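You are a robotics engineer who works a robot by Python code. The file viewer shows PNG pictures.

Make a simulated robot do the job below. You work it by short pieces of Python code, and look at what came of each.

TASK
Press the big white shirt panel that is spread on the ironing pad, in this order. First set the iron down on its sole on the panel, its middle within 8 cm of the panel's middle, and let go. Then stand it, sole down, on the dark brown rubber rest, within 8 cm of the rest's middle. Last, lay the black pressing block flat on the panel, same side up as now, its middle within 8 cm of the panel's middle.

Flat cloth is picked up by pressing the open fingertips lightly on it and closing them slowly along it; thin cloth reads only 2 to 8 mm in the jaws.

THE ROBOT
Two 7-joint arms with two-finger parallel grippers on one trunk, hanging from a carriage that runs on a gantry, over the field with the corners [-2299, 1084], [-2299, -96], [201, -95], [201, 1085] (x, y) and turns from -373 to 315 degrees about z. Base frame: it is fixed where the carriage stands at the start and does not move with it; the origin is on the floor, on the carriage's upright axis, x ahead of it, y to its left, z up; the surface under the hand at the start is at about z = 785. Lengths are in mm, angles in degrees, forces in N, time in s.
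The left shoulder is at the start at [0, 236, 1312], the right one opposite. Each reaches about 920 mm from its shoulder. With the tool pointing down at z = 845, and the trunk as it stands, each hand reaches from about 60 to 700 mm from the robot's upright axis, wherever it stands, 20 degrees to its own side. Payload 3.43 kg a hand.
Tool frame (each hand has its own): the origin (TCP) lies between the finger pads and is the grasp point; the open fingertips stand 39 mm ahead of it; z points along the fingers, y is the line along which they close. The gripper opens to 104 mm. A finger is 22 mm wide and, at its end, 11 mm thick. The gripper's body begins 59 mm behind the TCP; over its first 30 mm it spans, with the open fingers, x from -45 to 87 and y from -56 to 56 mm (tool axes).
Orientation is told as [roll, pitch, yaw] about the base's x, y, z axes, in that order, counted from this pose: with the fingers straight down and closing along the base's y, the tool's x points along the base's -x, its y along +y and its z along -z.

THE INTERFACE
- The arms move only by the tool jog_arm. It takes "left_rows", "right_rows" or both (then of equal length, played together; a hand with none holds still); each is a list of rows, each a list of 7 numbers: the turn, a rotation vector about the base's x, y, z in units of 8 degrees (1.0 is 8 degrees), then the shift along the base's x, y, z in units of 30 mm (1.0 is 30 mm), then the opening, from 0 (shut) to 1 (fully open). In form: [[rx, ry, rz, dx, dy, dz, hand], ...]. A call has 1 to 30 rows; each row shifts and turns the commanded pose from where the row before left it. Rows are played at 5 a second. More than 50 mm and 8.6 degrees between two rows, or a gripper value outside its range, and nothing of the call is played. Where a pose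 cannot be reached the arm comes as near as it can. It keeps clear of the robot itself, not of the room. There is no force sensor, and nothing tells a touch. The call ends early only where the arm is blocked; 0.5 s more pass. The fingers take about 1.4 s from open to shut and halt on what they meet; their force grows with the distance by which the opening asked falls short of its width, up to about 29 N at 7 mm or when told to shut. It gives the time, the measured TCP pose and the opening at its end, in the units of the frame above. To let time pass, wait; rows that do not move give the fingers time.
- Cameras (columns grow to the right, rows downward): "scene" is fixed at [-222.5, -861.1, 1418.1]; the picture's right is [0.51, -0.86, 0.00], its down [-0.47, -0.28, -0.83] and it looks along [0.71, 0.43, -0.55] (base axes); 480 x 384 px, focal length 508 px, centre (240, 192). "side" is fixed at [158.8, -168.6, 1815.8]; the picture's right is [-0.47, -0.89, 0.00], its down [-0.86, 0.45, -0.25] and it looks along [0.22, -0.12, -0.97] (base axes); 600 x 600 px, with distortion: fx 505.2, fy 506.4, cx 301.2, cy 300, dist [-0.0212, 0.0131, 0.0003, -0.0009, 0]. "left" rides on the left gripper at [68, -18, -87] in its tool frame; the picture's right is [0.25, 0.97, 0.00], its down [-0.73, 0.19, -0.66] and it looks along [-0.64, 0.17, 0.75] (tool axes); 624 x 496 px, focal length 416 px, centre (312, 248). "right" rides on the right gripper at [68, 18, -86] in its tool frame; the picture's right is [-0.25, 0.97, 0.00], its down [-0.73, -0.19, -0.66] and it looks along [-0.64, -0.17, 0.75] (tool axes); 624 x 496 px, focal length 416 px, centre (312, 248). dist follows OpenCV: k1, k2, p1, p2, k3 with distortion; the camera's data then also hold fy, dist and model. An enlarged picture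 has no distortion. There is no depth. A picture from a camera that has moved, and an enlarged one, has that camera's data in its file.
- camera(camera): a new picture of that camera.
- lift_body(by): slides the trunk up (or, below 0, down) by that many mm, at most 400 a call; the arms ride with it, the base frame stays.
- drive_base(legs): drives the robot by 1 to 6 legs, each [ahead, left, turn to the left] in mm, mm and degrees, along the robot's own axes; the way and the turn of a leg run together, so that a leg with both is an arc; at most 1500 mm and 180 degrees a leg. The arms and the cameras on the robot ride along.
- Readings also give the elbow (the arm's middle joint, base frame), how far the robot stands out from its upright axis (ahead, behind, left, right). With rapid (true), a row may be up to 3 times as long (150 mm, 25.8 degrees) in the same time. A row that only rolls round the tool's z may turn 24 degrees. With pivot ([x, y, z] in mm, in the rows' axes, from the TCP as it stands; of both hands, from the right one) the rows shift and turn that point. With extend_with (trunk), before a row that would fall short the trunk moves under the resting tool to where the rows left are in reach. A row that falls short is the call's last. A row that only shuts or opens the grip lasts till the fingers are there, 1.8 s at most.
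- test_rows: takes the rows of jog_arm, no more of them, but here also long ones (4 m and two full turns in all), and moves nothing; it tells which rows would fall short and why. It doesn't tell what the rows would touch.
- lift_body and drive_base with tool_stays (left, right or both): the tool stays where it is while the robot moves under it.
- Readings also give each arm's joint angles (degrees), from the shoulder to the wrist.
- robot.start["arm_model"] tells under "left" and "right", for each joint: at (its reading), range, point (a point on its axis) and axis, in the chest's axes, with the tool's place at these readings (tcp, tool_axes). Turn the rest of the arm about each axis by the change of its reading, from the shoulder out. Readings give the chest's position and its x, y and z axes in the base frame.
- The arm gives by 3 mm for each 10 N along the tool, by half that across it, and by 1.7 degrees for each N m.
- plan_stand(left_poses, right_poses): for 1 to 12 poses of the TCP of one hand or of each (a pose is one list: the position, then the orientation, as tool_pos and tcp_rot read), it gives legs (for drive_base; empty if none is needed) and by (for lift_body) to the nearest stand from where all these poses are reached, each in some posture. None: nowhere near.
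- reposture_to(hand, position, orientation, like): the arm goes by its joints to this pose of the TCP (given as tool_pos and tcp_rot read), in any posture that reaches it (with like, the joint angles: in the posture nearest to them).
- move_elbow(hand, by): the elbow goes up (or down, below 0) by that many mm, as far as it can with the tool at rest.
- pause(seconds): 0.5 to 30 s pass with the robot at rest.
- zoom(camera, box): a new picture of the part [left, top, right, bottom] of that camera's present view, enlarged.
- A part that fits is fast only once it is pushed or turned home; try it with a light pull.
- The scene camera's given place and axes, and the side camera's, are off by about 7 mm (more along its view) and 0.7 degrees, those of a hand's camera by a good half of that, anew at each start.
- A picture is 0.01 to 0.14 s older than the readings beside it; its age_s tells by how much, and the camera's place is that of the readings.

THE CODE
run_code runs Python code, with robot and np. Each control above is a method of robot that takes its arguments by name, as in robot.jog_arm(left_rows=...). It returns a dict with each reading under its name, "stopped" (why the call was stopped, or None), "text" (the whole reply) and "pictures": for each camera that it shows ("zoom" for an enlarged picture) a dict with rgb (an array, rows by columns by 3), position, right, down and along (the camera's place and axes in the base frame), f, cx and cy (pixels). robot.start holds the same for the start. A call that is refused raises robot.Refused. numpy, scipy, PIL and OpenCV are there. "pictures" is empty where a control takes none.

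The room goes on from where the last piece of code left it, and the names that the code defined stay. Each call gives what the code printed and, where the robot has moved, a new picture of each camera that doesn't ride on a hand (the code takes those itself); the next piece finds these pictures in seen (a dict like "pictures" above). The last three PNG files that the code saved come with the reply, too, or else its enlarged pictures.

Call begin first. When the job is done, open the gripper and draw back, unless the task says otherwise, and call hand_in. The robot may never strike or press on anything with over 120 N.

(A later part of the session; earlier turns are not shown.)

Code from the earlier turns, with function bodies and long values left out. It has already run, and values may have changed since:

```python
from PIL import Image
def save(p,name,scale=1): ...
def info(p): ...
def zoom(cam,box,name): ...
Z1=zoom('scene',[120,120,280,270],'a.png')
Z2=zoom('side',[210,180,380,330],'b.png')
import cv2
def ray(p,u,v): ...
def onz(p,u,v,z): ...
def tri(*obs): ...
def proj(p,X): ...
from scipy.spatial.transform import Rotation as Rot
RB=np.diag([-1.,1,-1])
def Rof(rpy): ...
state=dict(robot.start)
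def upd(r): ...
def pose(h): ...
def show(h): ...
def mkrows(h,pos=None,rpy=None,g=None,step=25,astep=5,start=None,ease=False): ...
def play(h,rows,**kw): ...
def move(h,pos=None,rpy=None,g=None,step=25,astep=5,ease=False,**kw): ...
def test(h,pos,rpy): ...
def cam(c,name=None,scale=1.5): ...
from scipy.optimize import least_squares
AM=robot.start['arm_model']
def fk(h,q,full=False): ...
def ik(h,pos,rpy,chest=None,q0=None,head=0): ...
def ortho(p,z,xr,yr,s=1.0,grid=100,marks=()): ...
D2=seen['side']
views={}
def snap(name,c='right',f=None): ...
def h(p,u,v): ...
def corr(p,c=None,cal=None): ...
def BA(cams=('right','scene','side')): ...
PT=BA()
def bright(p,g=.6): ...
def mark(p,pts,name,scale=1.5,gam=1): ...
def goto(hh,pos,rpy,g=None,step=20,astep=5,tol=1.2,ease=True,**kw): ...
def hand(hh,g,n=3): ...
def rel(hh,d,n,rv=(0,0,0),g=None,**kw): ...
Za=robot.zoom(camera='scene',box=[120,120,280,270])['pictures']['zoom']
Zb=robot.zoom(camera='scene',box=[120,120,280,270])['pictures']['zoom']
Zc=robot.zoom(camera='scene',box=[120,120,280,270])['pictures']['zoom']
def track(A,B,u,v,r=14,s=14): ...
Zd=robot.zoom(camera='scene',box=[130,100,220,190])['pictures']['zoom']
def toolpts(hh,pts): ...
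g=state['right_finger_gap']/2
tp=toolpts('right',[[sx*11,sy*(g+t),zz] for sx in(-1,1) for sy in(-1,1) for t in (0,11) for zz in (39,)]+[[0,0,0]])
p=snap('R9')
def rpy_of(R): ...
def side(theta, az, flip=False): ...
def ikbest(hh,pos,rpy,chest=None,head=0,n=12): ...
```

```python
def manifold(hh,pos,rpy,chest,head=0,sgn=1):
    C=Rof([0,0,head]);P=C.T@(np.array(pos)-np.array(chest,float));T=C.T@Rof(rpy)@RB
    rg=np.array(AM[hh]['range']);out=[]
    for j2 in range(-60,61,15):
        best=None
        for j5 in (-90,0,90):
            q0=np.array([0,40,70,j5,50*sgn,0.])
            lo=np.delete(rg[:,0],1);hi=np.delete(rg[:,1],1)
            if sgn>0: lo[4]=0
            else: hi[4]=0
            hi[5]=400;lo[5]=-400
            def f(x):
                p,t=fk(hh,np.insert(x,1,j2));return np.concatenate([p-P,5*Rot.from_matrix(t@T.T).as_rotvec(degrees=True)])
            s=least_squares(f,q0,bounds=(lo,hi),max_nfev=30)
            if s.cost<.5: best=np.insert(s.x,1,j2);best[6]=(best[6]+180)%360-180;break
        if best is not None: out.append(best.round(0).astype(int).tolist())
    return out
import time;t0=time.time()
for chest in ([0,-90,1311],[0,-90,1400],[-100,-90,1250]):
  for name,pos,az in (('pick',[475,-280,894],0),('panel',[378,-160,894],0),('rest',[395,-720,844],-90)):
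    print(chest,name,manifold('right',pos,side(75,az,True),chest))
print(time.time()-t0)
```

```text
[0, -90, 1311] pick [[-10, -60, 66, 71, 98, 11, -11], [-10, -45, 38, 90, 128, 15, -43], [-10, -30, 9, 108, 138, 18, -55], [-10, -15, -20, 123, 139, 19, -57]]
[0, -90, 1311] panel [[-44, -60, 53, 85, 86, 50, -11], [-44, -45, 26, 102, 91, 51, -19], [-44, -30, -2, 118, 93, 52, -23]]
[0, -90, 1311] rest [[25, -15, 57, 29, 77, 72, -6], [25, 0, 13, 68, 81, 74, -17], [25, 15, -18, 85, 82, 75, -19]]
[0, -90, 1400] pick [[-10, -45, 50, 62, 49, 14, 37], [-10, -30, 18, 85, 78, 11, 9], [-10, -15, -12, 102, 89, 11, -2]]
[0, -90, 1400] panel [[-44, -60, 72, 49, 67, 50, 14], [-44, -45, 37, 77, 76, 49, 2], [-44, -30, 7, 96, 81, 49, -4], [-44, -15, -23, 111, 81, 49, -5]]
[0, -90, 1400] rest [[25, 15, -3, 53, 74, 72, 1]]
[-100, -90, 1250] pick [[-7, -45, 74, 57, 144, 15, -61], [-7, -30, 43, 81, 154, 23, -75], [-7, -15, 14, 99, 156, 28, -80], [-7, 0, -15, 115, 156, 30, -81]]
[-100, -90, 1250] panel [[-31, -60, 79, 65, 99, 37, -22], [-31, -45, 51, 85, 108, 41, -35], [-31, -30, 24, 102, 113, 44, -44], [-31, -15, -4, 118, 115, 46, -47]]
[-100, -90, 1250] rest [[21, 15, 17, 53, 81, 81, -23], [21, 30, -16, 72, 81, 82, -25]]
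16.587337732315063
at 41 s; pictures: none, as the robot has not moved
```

```python
for chest in ([-120,-90,1190],):
  for name,pos,az in (('pre',[390,-280,916],0),('pick',[475,-280,894],0),('panel',[378,-160,894],0),('mid',[380,-500,960],-45),('rest',[395,-720,844],-90)):
    print(chest,name,manifold('right',pos,side(75,az,True),chest))
move('right',[484,-278,1100],[0,0,90])
r=upd(robot.drive_base(legs=[[-120,-85,0]]));print(r['text'])
```

```text
[-120, -90, 1190] pre [[-9, -60, 71, 87, 152, 28, -76], [-9, -45, 48, 101, 154, 35, -82], [-9, -30, 23, 115, 155, 41, -86], [-9, -15, -4, 130, 155, 44, -88]]
[-120, -90, 1190] pick [[-7, -45, 82, 56, 154, 22, -74], [-7, -30, 52, 79, 158, 31, -83], [-7, -15, 23, 98, 158, 37, -87], [-7, 0, -5, 114, 158, 40, -89]]
[-120, -90, 1190] panel [[-30, -60, 83, 69, 111, 39, -38], [-30, -45, 57, 87, 118, 44, -49], [-30, -30, 32, 103, 121, 49, -57], [-30, -15, 4, 119, 123, 52, -61], [-30, 0, -25, 133, 123, 52, -62]]
[-120, -90, 1190] mid [[4, -60, 92, 68, 106, 55, -43], [4, -45, 68, 84, 110, 60, -53], [4, -30, 44, 100, 113, 65, -61], [4, -15, 18, 115, 114, 68, -66], [4, 0, -10, 130, 114, 70, -68]]
[-120, -90, 1190] rest [[20, 15, 23, 53, 82, 84, -31], [20, 30, -11, 75, 82, 85, -34]]
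right t 42.4 [484.8, -276.2, 1097.6] [-0.3, -0.1, 90.0] gap 78.0 J [4.8, -13.6, 71.2, 51.8, 125.8, 140.5, 30.8] chest [1.0, 0.1, 1435.5]
t: 44.2
left_tool_pos: [310.2, 291.7, 1161.2]
left_tcp_rot: [0.1, 0.0, -80.6]
left_finger_gap: 104.2
left_joint angles: [18.5, -25.0, 89.7, 49.6, 116.5, 151.9, 17.8]
left_elbow: [-28.8, 176.4, 1253.1]
right_tool_pos: [364.7, -364.2, 1099.0]
right_tcp_rot: [-0.1, -0.2, 89.8]
right_finger_gap: 78.0
right_joint angles: [4.8, -13.5, 71.1, 51.7, 125.8, 140.6, 30.8]
right_elbow: [-2.9, -333.7, 1223.7]
trunk travel left (down, up): [-449.0, 191.0]
robot x, y, heading: [-121.1, -88.0, -0.4]
stands out: [547.0, 147.0, 471.0, 372.0]
chest position: [-118.2, -84.5, 1436.7]
chest axes: [[1.0, -0.0044, 0.0], [0.0044, 1.0, 0.0001], [0.0, -0.0001, 1.0]]
at 44 s; pictures: scene, side
```

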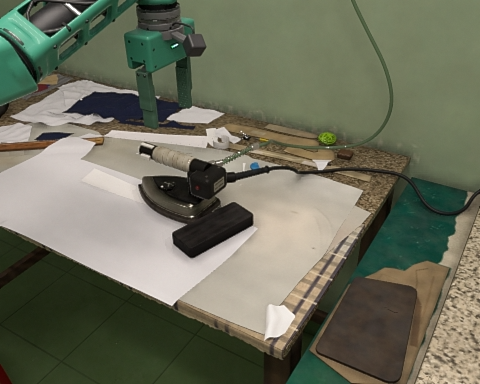

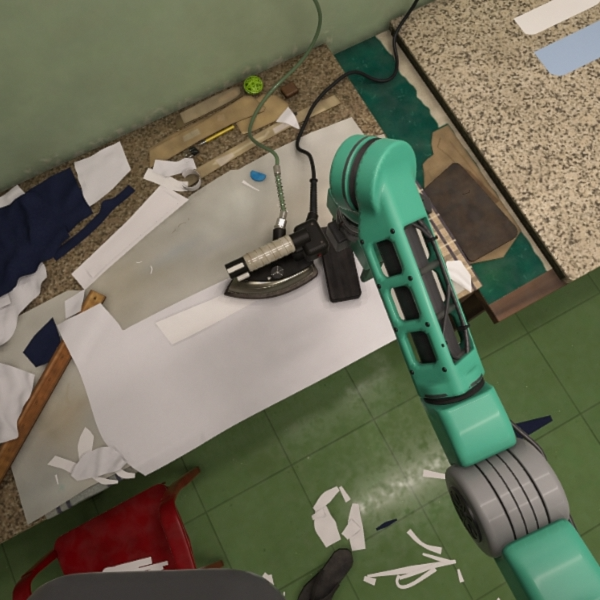

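```python
Z8=robot.zoom(camera='side',box=[210,180,380,330])['pictures']['zoom'];Z8['cam']='side'
Z9=robot.zoom(camera='scene',box=[120,120,280,270])['pictures']['zoom'];Z9['cam']='scene'
for n,(a,b) in dict(screwA=((287,126),(365,193)),screwB=((257,148),(400,257)),dial=((159,167),(244,366)),button=((103,68),(97,353)),tip=((84,172),(60,444))).items():
    ta=track(Z1,Z9,*a,r=10);tb=track(Z2,Z8,*b,r=12)
    X=tri((corr(Z9),a[0]+ta[0],a[1]+ta[1]),(corr(Z8),b[0]+tb[0],b[1]+tb[1]))
    X0=tri((corr(Z1),*a),(corr(Z2),*b))
    print(n,X,X[0]-X0[0],ta[2],tb[2])
print('hose boss',tri((corr(Z9),265,110),(corr(Z8),258,185)))
rel('right',[0,0,0],9,rv=(0,0,180))
tgt=side(75,-1.5,True);print(tgt)
test('right',[380,-280,1160],tgt)
```

```text
screwA (array([ 500.3, -364.3,  894.8]), [0.7, 0.7]) [ 2.9  1.6 -0.2] 0.99 0.98
screwB (array([ 458.2, -363. ,  897. ]), [0.2, 0.2]) [2.8 2.2 0.3] 0.97 0.98
dial (array([ 458.8, -263.8,  848.3]), [0.3, 0.3]) [3.9 2.5 0.2] 0.87 0.95
button (array([ 487.5, -190.2,  905.7]), [1.9, 1.9]) [ 7.   4.5 -2. ] 0.99 1.0
tip (array([ 486.9, -151.9,  791.5]), [1.5, 1.5]) [5.4 2.  0. ] 0.99 0.99
hose boss (array([ 536.5, -318.4,  876.3]), [1.4, 1.4])
right t 46.4 [363.6, -364.6, 1098.7] [0.1, -0.2, -90.0] gap 78.0 J [4.6, -18.7, 88.4, 35.0, 131.3, 132.2, -143.4] chest [-120.3, -85.7, 1427.7]
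[ 75.   -0.  -91.5]
every row is in reach
at 46 s; pictures: scene, side, 063_zoom.png, 064_zoom.png
```

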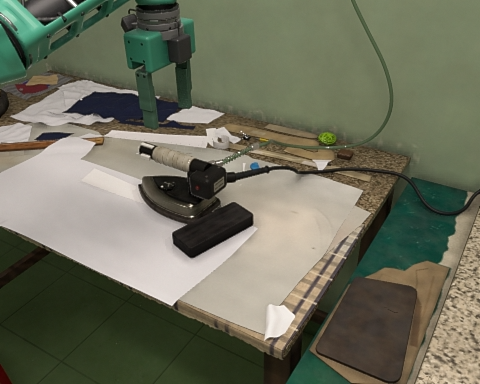

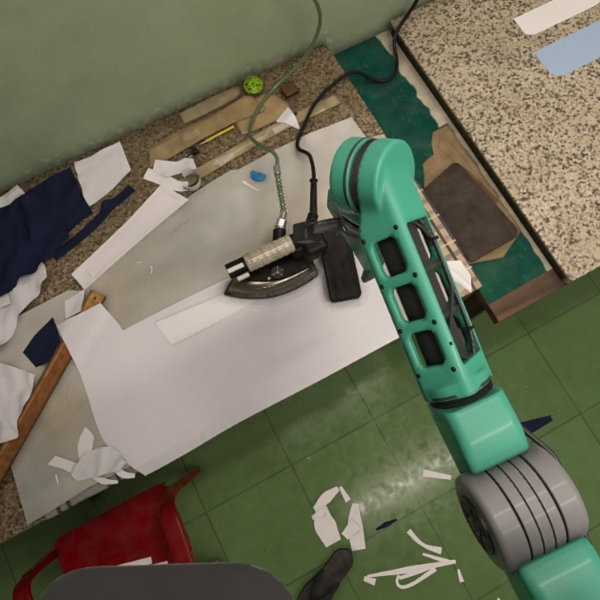

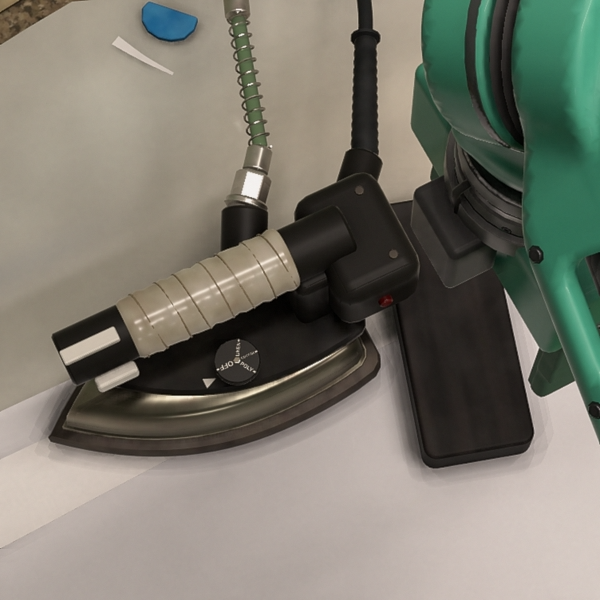

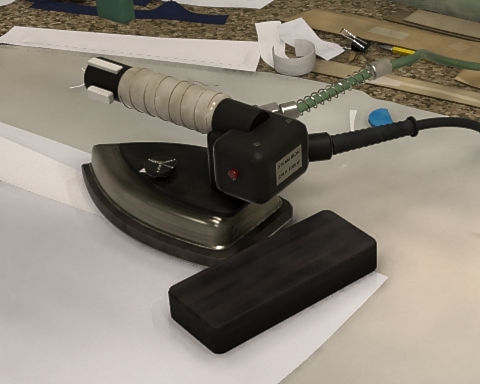

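```python
R5,R6,R9=views['R5'],views['R6'],views['R9']
print('boss front corner',tri(h(corr(R6),222,226),h(corr(R5),288,119),(corr(Z2),227,215)))
print('boss rear corner',tri(h(corr(R6),220,98),h(corr(R5),290,17),(corr(Z2),272,215)))
for z in (855,865): print(z,onz(corr(R9),235/1.5,192/1.5,z),onz(corr(R9),340/1.5,205/1.5,z))
tgt=side(75,-2,True)
move('right',[380,-278,1170],tgt,step=20,astep=5)
r=upd(robot.lift_body(by=-220));show('right');show('left');print(state['right_elbow'],state['left_elbow'])
p=snap('R10',f='a.png');p['cam']='right'
```

```text
boss front corner (array([ 533.5, -296.5,  869. ]), [0.2, 1.0, 0.8])
boss rear corner (array([ 522.6, -319.4,  864.6]), [1.0, 1.2, 0.5])
855 [ 544.18 -289.72  855.  ] [ 519.03 -278.55  855.  ]
865 [ 539.12 -293.08  865.  ] [ 515.59 -282.62  865.  ]
right t 49.9 [380.1, -275.6, 1170.7] [74.7, 0.3, -92.2] gap 78.0 J [-10.3, -52.1, 58.0, 99.4, 148.4, 38.0, -77.6] chest [-119.4, -85.5, 1420.8]
right t 53.1 [380.8, -276.2, 950.9] [74.7, 0.3, -92.2] gap 78.0 J [-10.3, -51.4, 56.8, 99.8, 148.4, 38.1, -77.7] chest [-119.6, -85.7, 1202.7]
left t 53.1 [310.2, 292.4, 941.9] [0.1, 0.0, -80.5] gap 104.2 J [18.5, -24.8, 92.4, 47.8, 114.4, 154.5, 15.5] chest [-119.6, -85.7, 1202.7]
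[-193.4, -334.4, 944.1] [-28.5, 180.7, 1029.4]
at 53 s; pictures: scene, side, a.png
```

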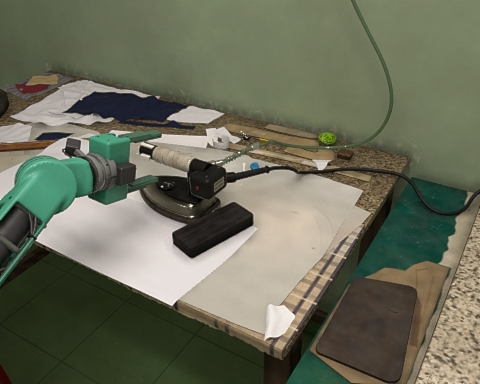

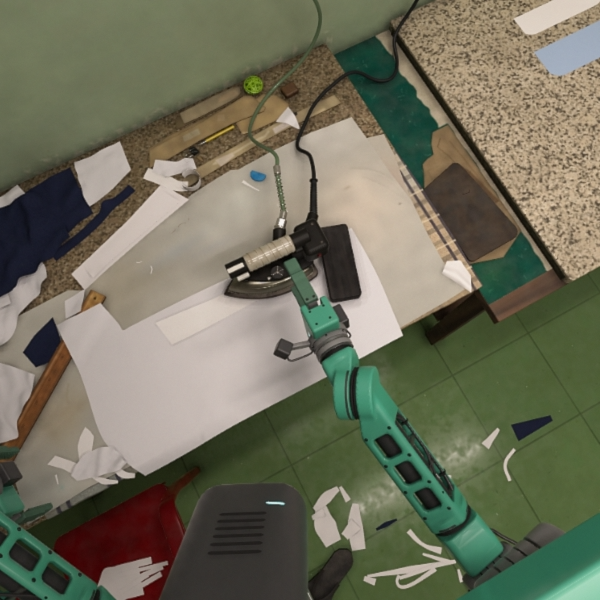

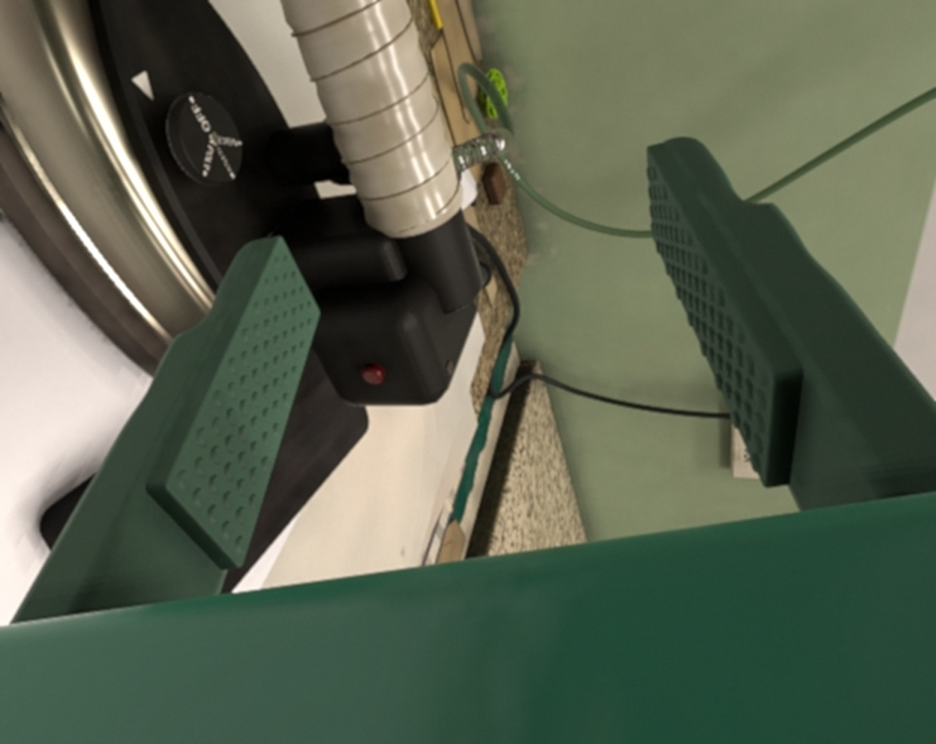

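```python
A=Rof(tgt)@RB@np.array([0,0,1.]);print(A)
HX=np.array([487.6,-275,891.])
goto('right',HX-A*85+[0,0,2],tgt,g=0.47,step=12)
p=snap('R11');p['cam']='right'
def ring(c,ax,r,n=12):
    ax=np.array(ax,float);e1=np.cross(ax,[0,0,1]);e1/=np.linalg.norm(e1);e2=np.cross(e1,ax)
    return [np.array(c)+r*(np.cos(a)*e1+np.sin(a)*e2) for a in np.linspace(0,2*np.pi,n,endpoint=False)]
HA=np.array([np.sin(np.radians(2)),np.cos(np.radians(2)),0])
mark(p,ring(HX,HA,17.5)+ring(HX+HA*40,HA,17.5)+[[458.8,-263.8,848.3]],'a.png',1.5,.6)
Z=zoom('scene',[110,110,230,220],'b.png')
```

```text
[ 0.97 -0.03 -0.26]
right t 55.0 [406.0, -271.5, 915.4] [75.1, 0.0, -92.1] gap 48.5 J [-10.4, -44.9, 53.5, 92.4, 146.3, 33.3, -73.0] chest [-119.6, -85.7, 1202.6]
{'position': array([-222.5, -861.1, 1418.1]), 'right': array([ 0.51, -0.86,  0.  ]), 'down': array([-0.47, -0.28, -0.83]), 'along': array([ 0.71,  0.43, -0.55]), 'f': 1771.5, 'cx': 484.4, 'cy': 286.3, 'age_s': 0.095, 'rgb': (384, 480, 3)}
at 55 s; pictures: scene, side, a.png, b.png
```

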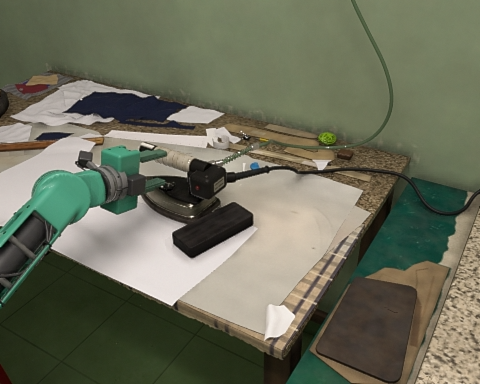

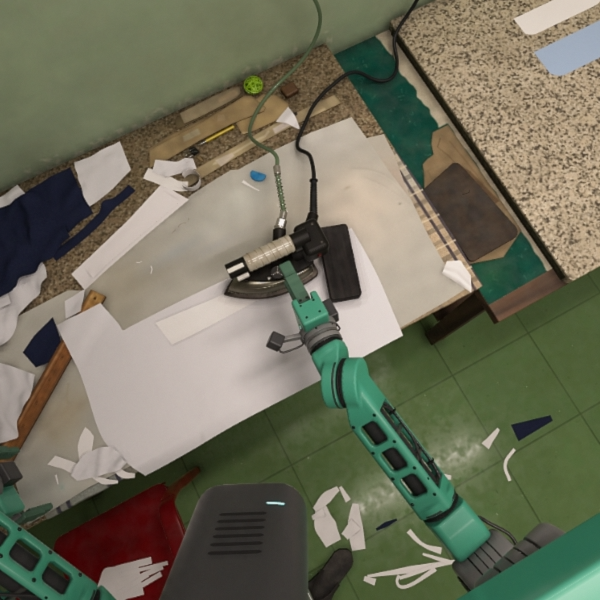

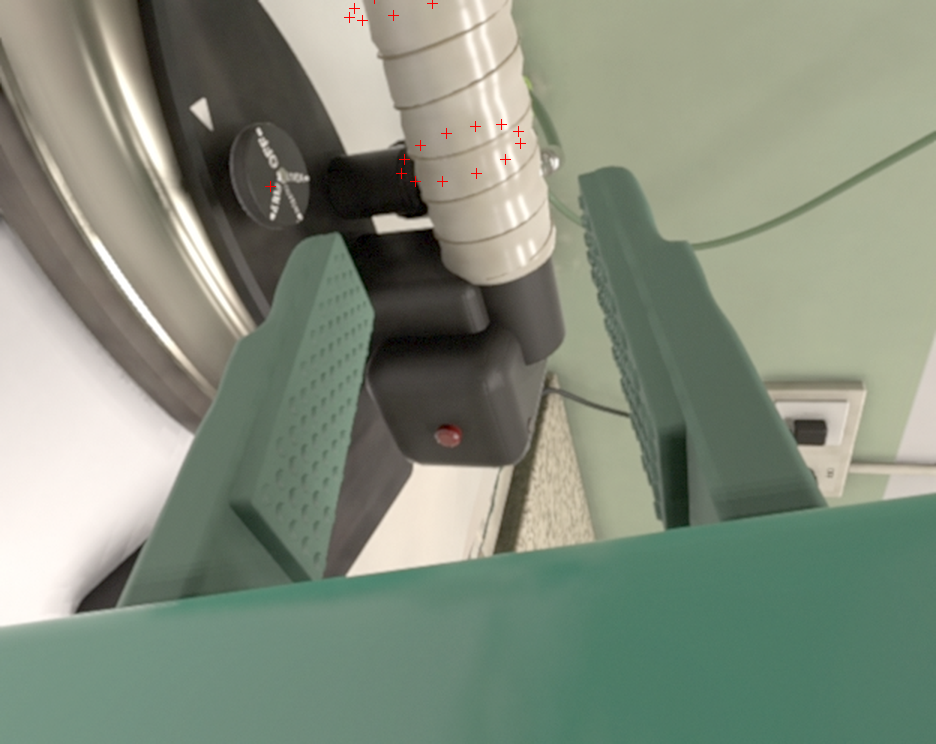

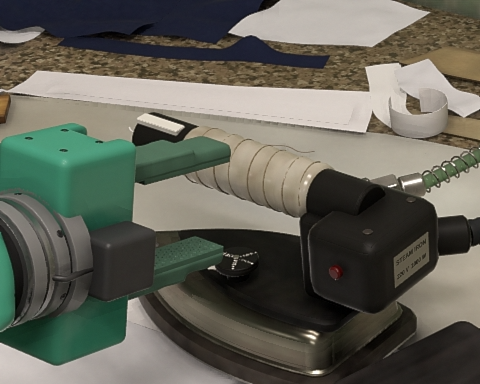

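```python
R10,R11=views['R10'],views['R11']
def local_shift(p,obs):
    # small shift of the camera that best explains known points
    q=corr(p)
    def f(d):
        qq=dict(q);qq['position']=q['position']+d
        return np.concatenate([proj(qq,X)-(np.array(uv)/1.5-.5) for X,uv in obs]+[d*.15])
    s=least_squares(f,np.zeros(3));qq=dict(q);qq['position']=q['position']+s.x;print('shift',s.x,s.fun[:-3]);return qq
DIAL=np.array([459.2,-263.7,847.9]);RED=PT['red']+[2.9,2.2,0]
q10=local_shift(R10,[(DIAL,(213,137)),(RED,(372,375))])
q11=local_shift(R11,[(DIAL,(281,177)),(RED,(448,436))])
for uv in [(350,155),(350,218),(330,186),(400,143),(400,215)]:
    o,d=ray(q11,uv[0]/1.5,uv[1]/1.5);print(uv,[ (o+d*(x-o[0])/d[0])[1:] for x in (500,510,520)])
print('column front edge',[ (o+d*(x-o[0])/d[0]) for o,d in [ray(q11,400/1.5,232/1.5)] for x in (470,490,505)])
```

```text
shift [-2.78 -1.17 -2.13] [-1.34  0.93  1.57 -1.08]
shift [-3.8   0.12 -1.05] [-0.9   0.55  1.08 -0.65]
(350, 155) [array([-278.32,  846.06]), array([-282.67,  839.92]), array([-287.01,  833.77])]
(350, 218) [array([-301.04,  836.07]), array([-306.68,  829.35]), array([-312.32,  822.64])]
(330, 186) [array([-288.07,  833.85]), array([-292.97,  827.01]), array([-297.87,  820.16])]
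(400, 143) [array([-276.88,  864.82]), array([-281.14,  859.74]), array([-285.4 ,  854.67])]
(400, 215) [array([-301.96,  855.62]), array([-307.65,  850.02]), array([-313.34,  844.42])]
column front edge [array([ 470.  , -290.42,  870.38]), array([ 490.  , -302.57,  858.91]), array([ 505.  , -311.68,  850.3 ])]
at 55 s; pictures: none, as the robot has not moved
```

```python
HXr=np.array([490,-271,895.])
goto('right',HXr-A*45+[0,0,1.5],tgt,step=8)
p=snap('R12');p['cam']='right'
mark(p,ring(HXr,HA,17.5)+ring(HXr+HA*40,HA,17.5)+[DIAL],'a.png',1.5,.6)
Z=zoom('scene',[120,120,220,210],'b.png')
```

```text
right t 57.2 [445.6, -270.0, 906.7] [75.2, 0.0, -92.1] gap 48.5 J [-9.5, -36.2, 53.2, 83.8, 147.8, 32.7, -74.2] chest [-119.5, -85.7, 1202.6]
right t 57.7 [446.5, -269.4, 909.2] [74.6, -0.4, -91.6] gap 48.5 J [-9.4, -36.3, 53.8, 83.6, 149.1, 33.2, -76.1] chest [-119.4, -85.7, 1202.6]
{'position': array([-222.5, -861.1, 1418.1]), 'right': array([ 0.51, -0.86,  0.  ]), 'down': array([-0.47, -0.28, -0.83]), 'along': array([ 0.71,  0.43, -0.55]), 'f': 2165.1, 'cx': 538.7, 'cy': 307.2, 'age_s': 0.054, 'rgb': (384, 480, 3)}
at 58 s; pictures: scene, side, a.png, b.png
```

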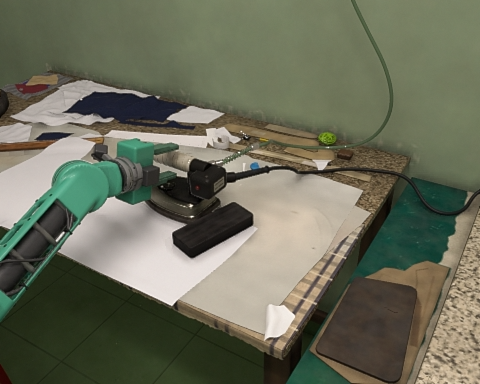

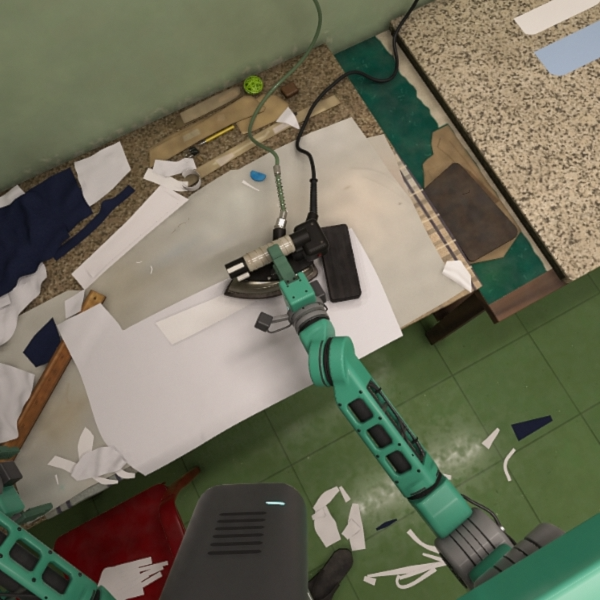

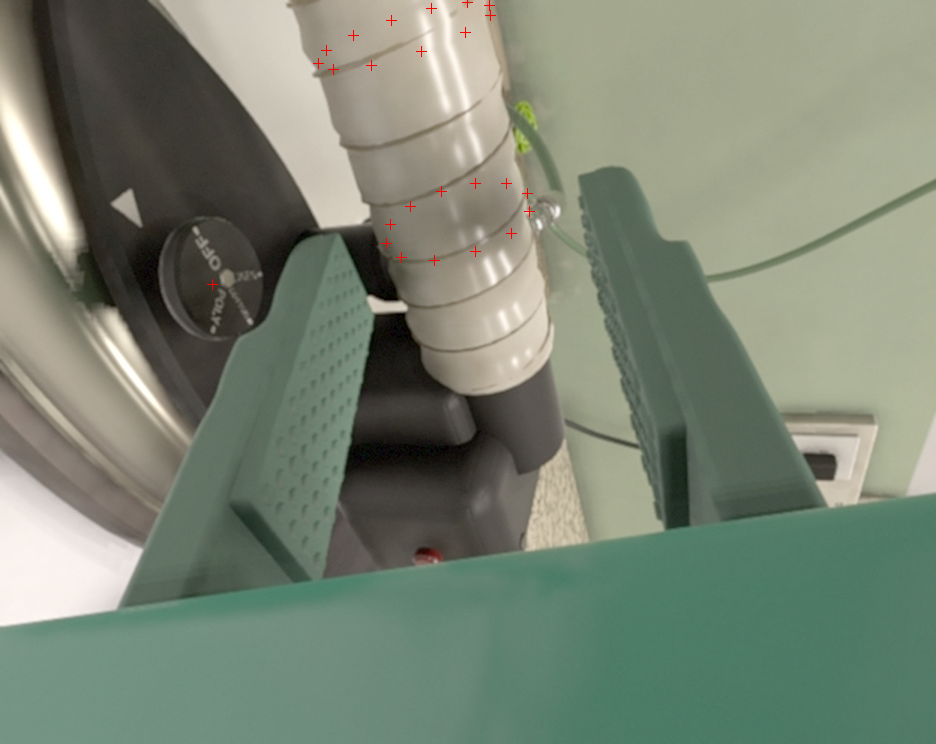

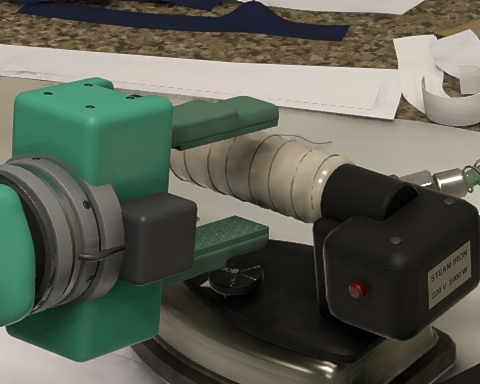

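```python
rel('right',A*32+[0,0,-2],8)
p=snap('R13');p['cam']='right'
mark(p,ring(HXr,HA,17.5)+[DIAL],'a.png',1.5,.6)
Z=zoom('scene',[120,120,220,210],'b.png')
```

```text
right t 59.7 [479.3, -268.9, 897.6] [74.7, -0.4, -91.6] gap 48.5 J [-8.6, -29.1, 52.3, 76.6, 150.2, 31.3, -76.1] chest [-119.4, -85.7, 1202.7]
{'position': array([-222.5, -861.1, 1418.1]), 'right': array([ 0.51, -0.86,  0.  ]), 'down': array([-0.47, -0.28, -0.83]), 'along': array([ 0.71,  0.43, -0.55]), 'f': 2165.1, 'cx': 538.7, 'cy': 307.2, 'age_s': 0.06, 'rgb': (384, 480, 3)}
at 60 s; pictures: scene, side, a.png, b.png
```

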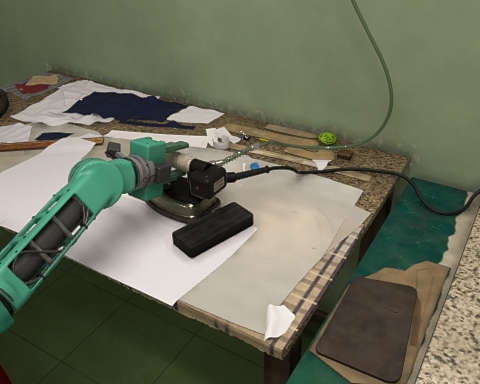

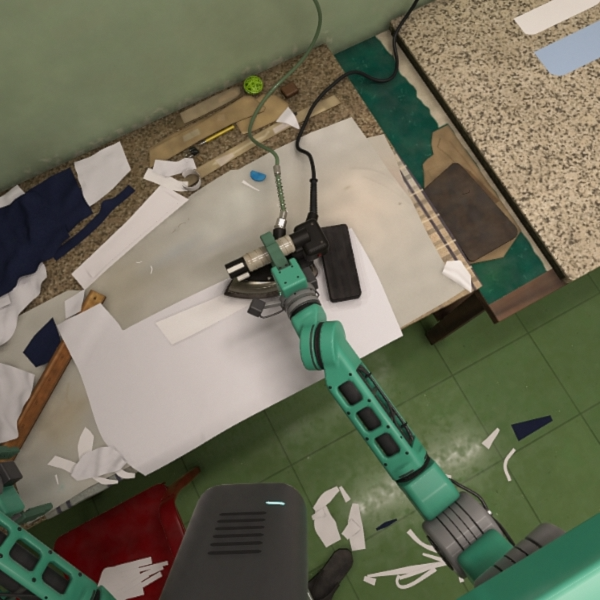

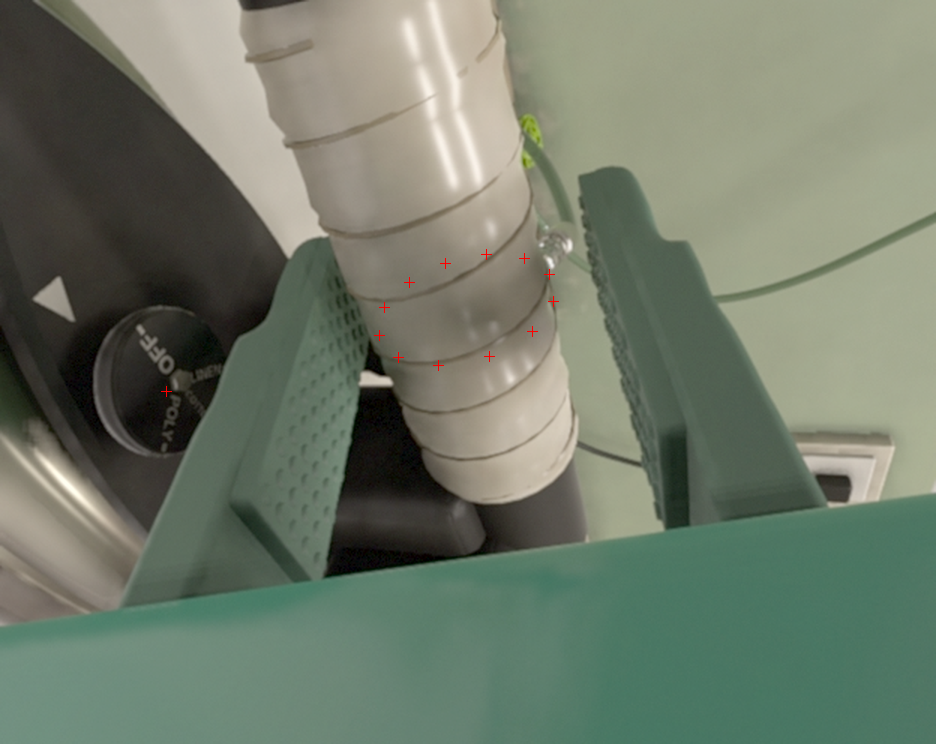

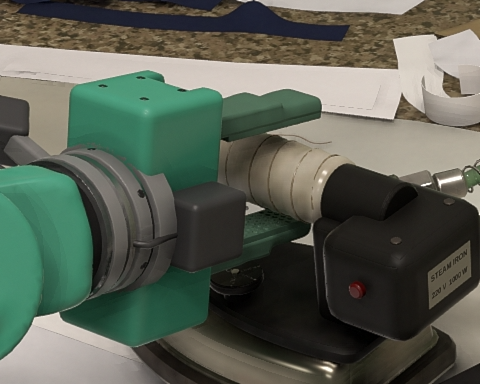

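```python
rel('right',A*5+[0,0,-0.5],3)
hand('right',0.0,3)
G1=pose('right');p=snap('R14');p['cam']='right';save(bright(p,.7),'a.png',1.2)
Za=robot.zoom(camera='scene',box=[120,120,280,270])['pictures']['zoom']
rel('right',[0,0,25],8)
p=snap('R15');p['cam']='right';save(bright(p,.7),'b.png',1.2)
Zb=robot.zoom(camera='scene',box=[120,120,280,270])['pictures']['zoom']
Image.fromarray(np.hstack([bright(Za)['rgb'],bright(Zb)['rgb']])).save('c.png')
```

```text
right t 61.1 [482.5, -270.2, 896.7] [74.5, -0.3, -91.5] gap 48.5 J [-8.4, -28.2, 52.2, 75.6, 151.0, 31.2, -76.7] chest [-120.0, -85.3, 1202.6]
right t 62.7 [482.3, -270.1, 895.2] [74.4, 0.0, -91.5] gap 30.3 J [-8.2, -28.1, 52.1, 75.5, 151.5, 30.9, -76.8] chest [-120.0, -85.5, 1202.6]
right t 64.7 [481.2, -270.0, 918.8] [74.4, -0.1, -91.5] gap 30.3 J [-8.3, -29.0, 54.5, 77.1, 152.3, 34.4, -79.8] chest [-120.5, -83.5, 1202.9]
at 65 s; pictures: scene, side, a.png, b.png, c.png
```

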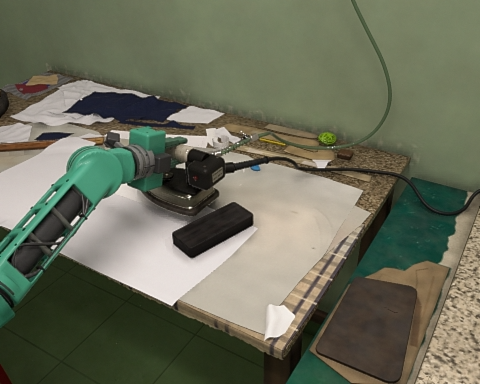

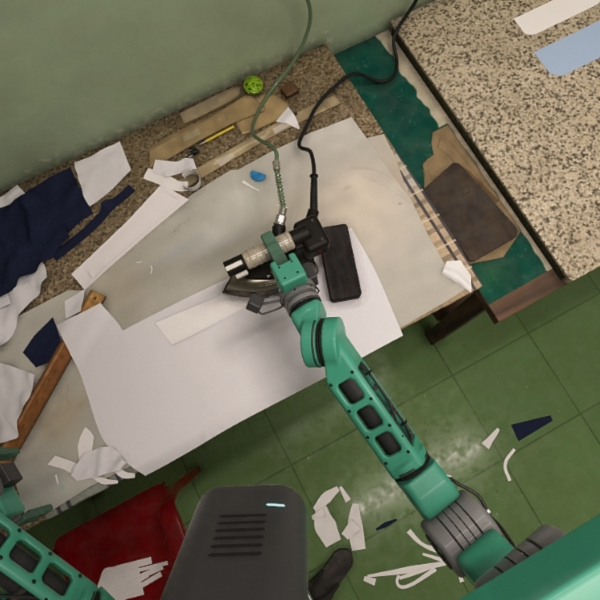

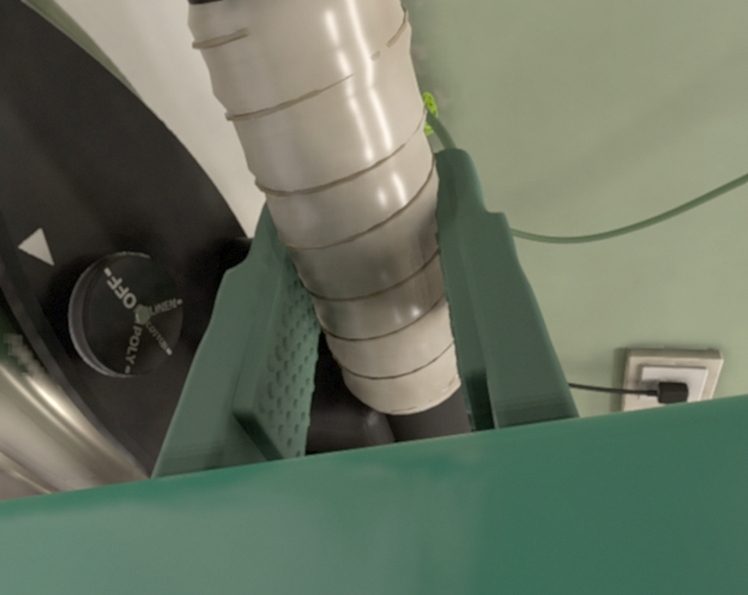

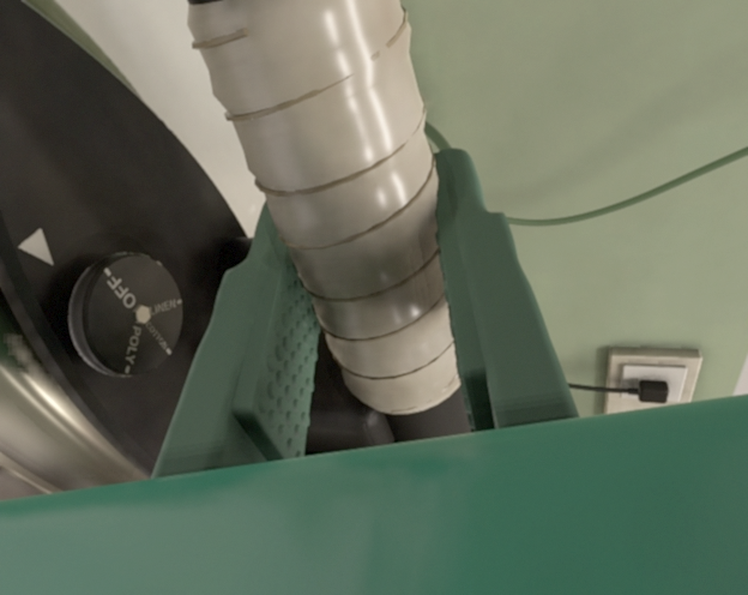

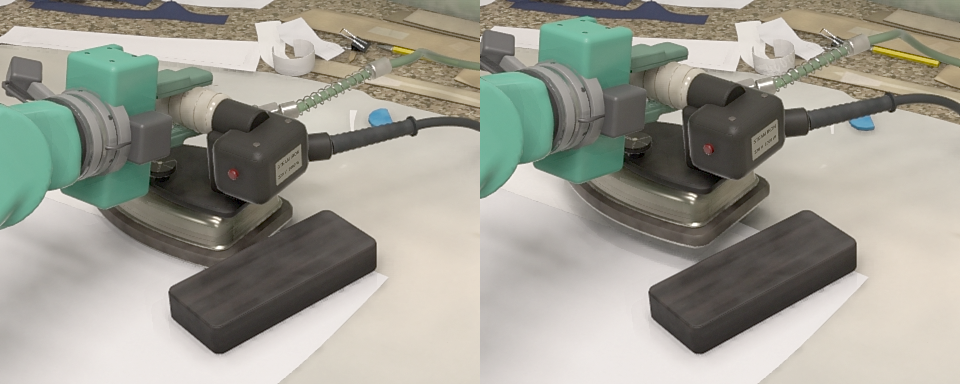

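```python
cd=corr(D2)
poly=np.array([onz(cd,u,v,785)[:2] for u,v in [(143,475),(402,335),(388,300),(372,262),(352,238),(122,330),(113,316),(101,304),(58,324),(76,365),(88,405),(105,440),(125,460)]])
print(poly)
x,y=poly.T;cr=x*np.roll(y,-1)-np.roll(x,-1)*y
print('centroid',((x+np.roll(x,-1))*cr).sum()/3/cr.sum(),((y+np.roll(y,-1))*cr).sum()/3/cr.sum(),'bbox',(poly.min(0)+poly.max(0))/2)
rel('right',[0,0,25],5)
P,r=pose('right')
move('right',[376,-143,P[2]],r,step=10,ease=True)
p=snap('R16');p['cam']='right';save(bright(p,.7),'a.png',1.2)
Z=zoom('scene',[40,100,240,260],'b.png')
```

```text
[[ 235.86  147.2 ]
 [ 237.48 -435.4 ]
 [ 315.25 -447.48]
 [ 403.68 -459.63]
 [ 471.45 -448.67]
 [ 518.85   71.97]
 [ 555.27   77.14]
 [ 591.2    89.68]
 [ 593.74  185.93]
 [ 496.01  183.95]
 [ 409.76  192.12]
 [ 331.02  187.66]
 [ 277.81  167.33]]
centroid 378.3518696192491 -111.49548541663087 bbox [ 414.8  -133.76]
right t 67.0 [484.9, -271.5, 947.4] [74.4, -0.1, -91.5] gap 30.3 J [-8.2, -28.7, 57.0, 77.9, 153.2, 38.4, -83.2] chest [-120.2, -83.5, 1202.9]
right t 72.2 [373.6, -142.4, 946.0] [74.5, -0.3, -91.7] gap 30.3 J [-32.8, -39.8, 53.7, 92.9, 117.3, 54.4, -56.9] chest [-120.1, -83.9, 1202.9]
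{'position': array([-222.5, -861.1, 1418.1]), 'right': array([ 0.51, -0.86,  0.  ]), 'down': array([-0.47, -0.28, -0.83]), 'along': array([ 0.71,  0.43, -0.55]), 'f': 1217.9, 'cx': 480.0, 'cy': 220.8, 'age_s': 0.081, 'rgb': (384, 480, 3)}
at 72 s; pictures: scene, side, a.png, b.png
```

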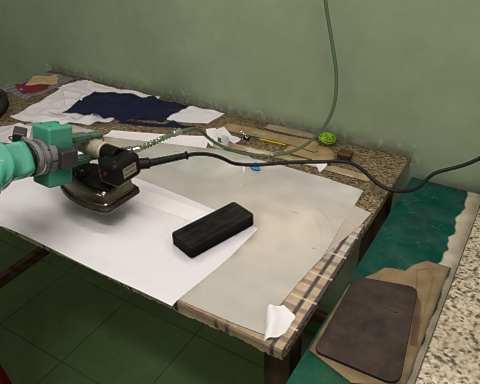

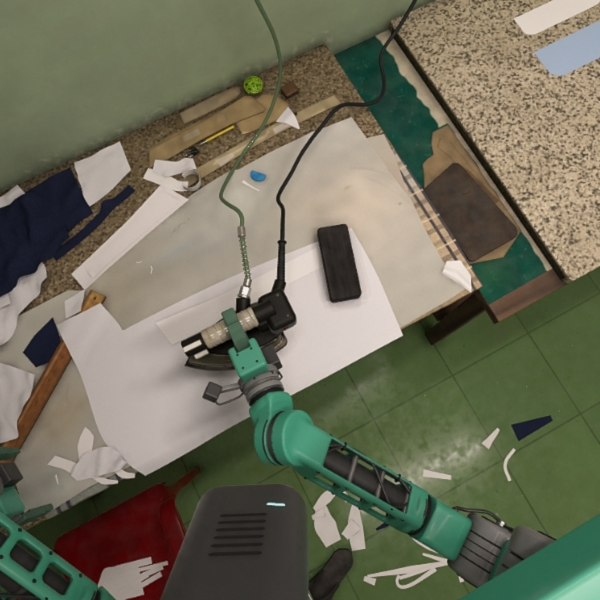

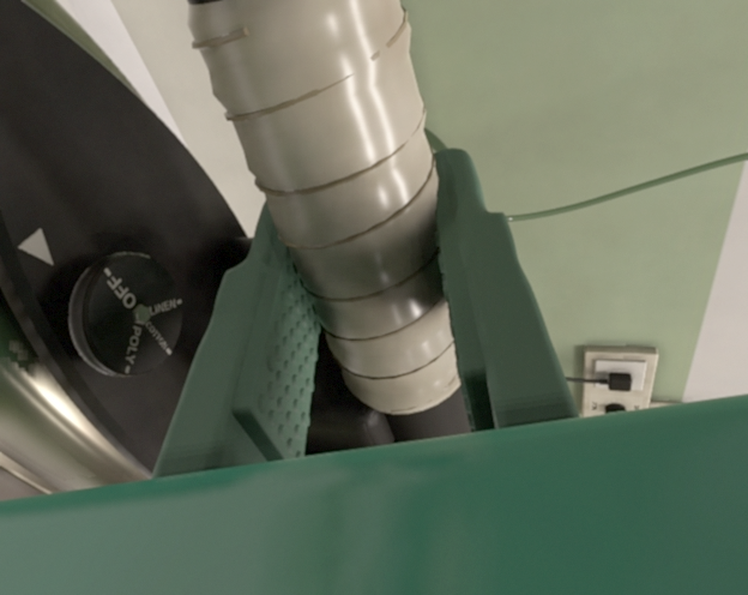

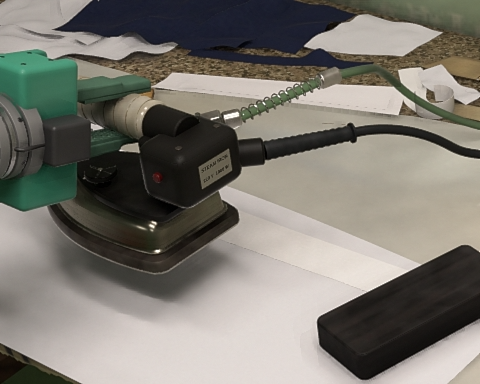

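```python
move('right',[385,-134,912],G1[1],step=8,ease=True)
P,r=pose('right')
rel('right',[0,0,G1[0][2]-P[2]],8)
p=snap('R17');p['cam']='right';save(bright(p,.7),'a.png',1.2)
Za=robot.zoom(camera='scene',box=[40,120,180,240])['pictures']['zoom'];save(bright(Za,.7),'b.png',1.6)
```

```text
right t 74.3 [384.4, -133.5, 912.0] [74.7, 0.0, -91.5] gap 30.3 J [-33.2, -36.0, 50.2, 88.3, 114.9, 51.3, -50.9] chest [-120.1, -84.0, 1202.9]
right t 76.4 [384.5, -135.3, 895.7] [74.7, 0.0, -91.5] gap 30.3 J [-32.9, -35.4, 48.4, 87.3, 113.7, 49.5, -48.0] chest [-120.3, -84.0, 1202.9]
at 76 s; pictures: scene, side, a.png, b.png
```

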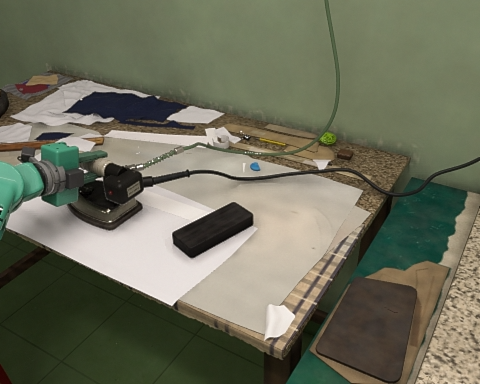

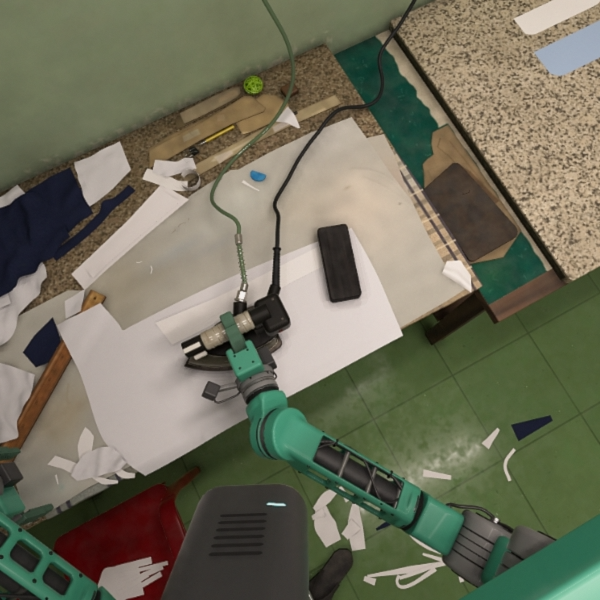

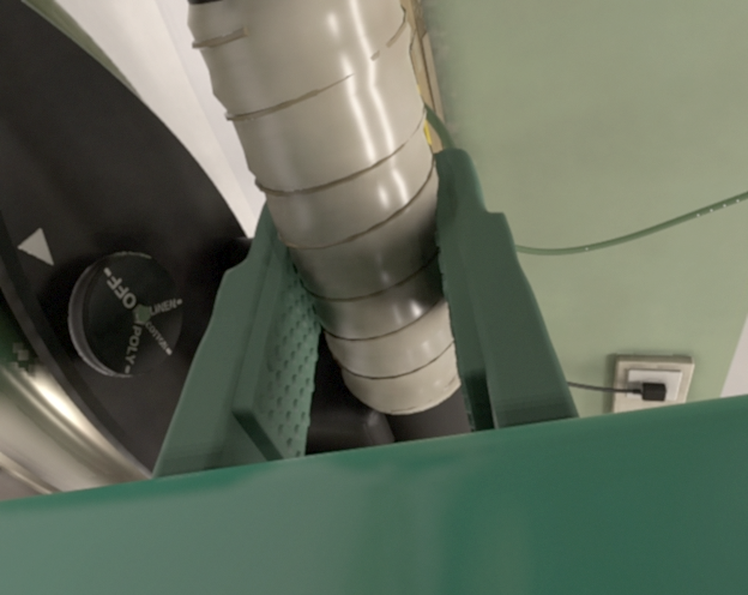

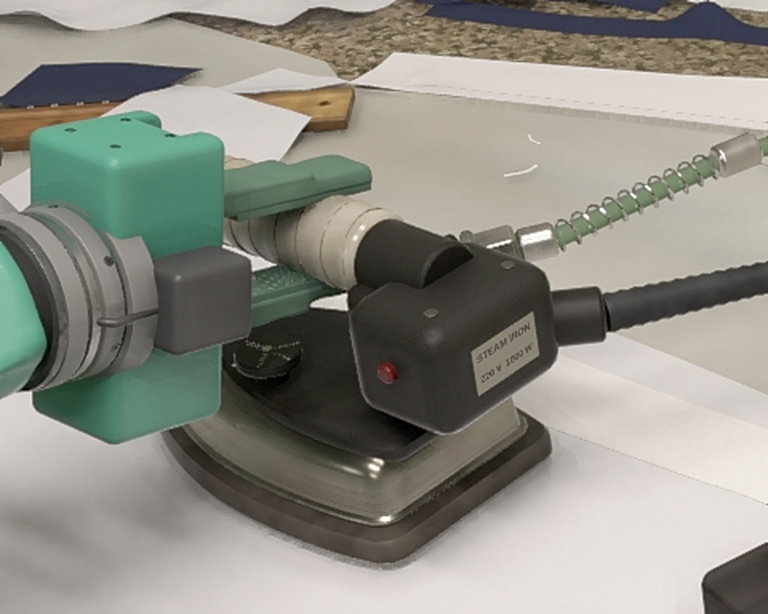

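```python
hand('right',0.36,2);hand('right',0.47,3)
Zb=robot.zoom(camera='scene',box=[40,120,180,240])['pictures']['zoom']
print([track(Za,Zb,u,v) for u,v in [(243,233),(315,222),(238,340),(166,222)]])
p=snap('R18');p['cam']='right';save(bright(p,.7),'a.png',1.2)
G2=pose('right')
```

```text
right t 77.3 [386.4, -132.7, 898.3] [74.8, 0.2, -91.5] gap 38.8 J [-33.0, -35.2, 48.6, 87.2, 113.8, 49.7, -48.2] chest [-121.3, -85.7, 1202.1]
right t 78.5 [386.7, -133.2, 898.3] [74.9, 0.3, -91.5] gap 48.8 J [-32.9, -35.3, 48.5, 87.4, 113.7, 49.4, -48.0] chest [-120.5, -86.3, 1202.6]
[(-1.25, -0.25, 0.95), (-1.0, 0.5, 0.97), (0.0, -1.0, 0.93), (2.25, -1.75, 0.52)]
at 79 s; pictures: scene, side, a.png
```

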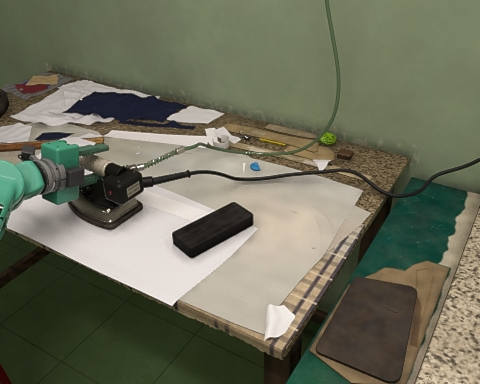

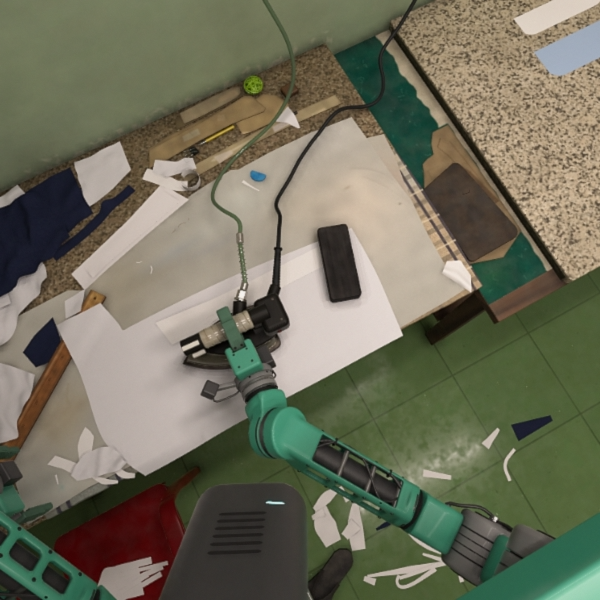

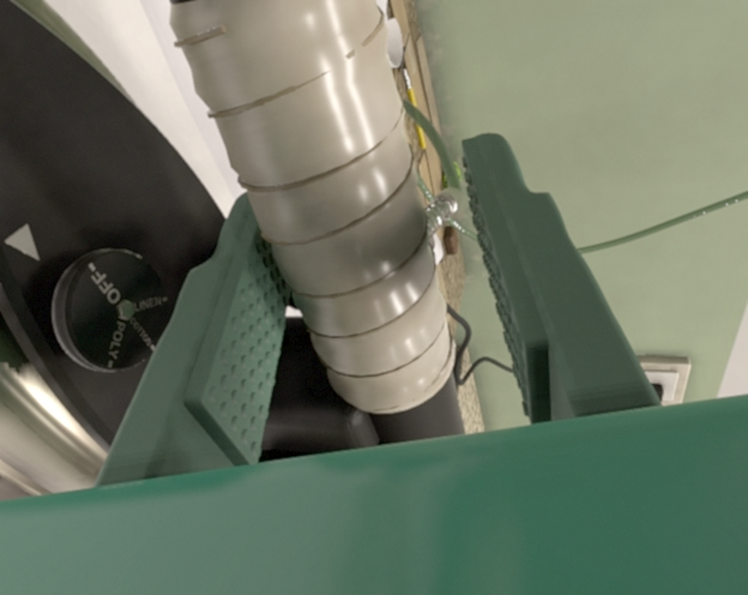

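```python
rel('right',[0,0,-1.5],1)
rel('right',-A*90,10)
upd(robot.pause(seconds=2))
Zs=robot.zoom(camera='side',box=[160,260,320,400])['pictures']['zoom'];Zs['cam']='side'
Zc=robot.zoom(camera='scene',box=[40,120,180,240])['pictures']['zoom'];Zc['cam']='scene'
save(bright(Zs,.7),'a.png');save(bright(Zc,.7),'b.png')
Image.fromarray(ortho(bright(corr(Zs),.7),790,(280,560),(-330,40),2,50,marks=[(378,-114),(415,-134)])).save('c.png')
```

```text
right t 79.0 [386.9, -133.2, 898.0] [75.0, 0.2, -91.5] gap 48.2 J [-32.9, -35.2, 48.5, 87.3, 113.5, 49.4, -47.9] chest [-120.7, -86.3, 1202.6]
right t 82.0 [301.2, -130.9, 916.6] [74.8, 0.2, -91.6] gap 49.2 J [-42.8, -49.3, 48.8, 101.9, 104.5, 59.7, -44.7] chest [-120.8, -86.3, 1202.5]
at 84 s; pictures: scene, side, a.png, b.png, c.png
```

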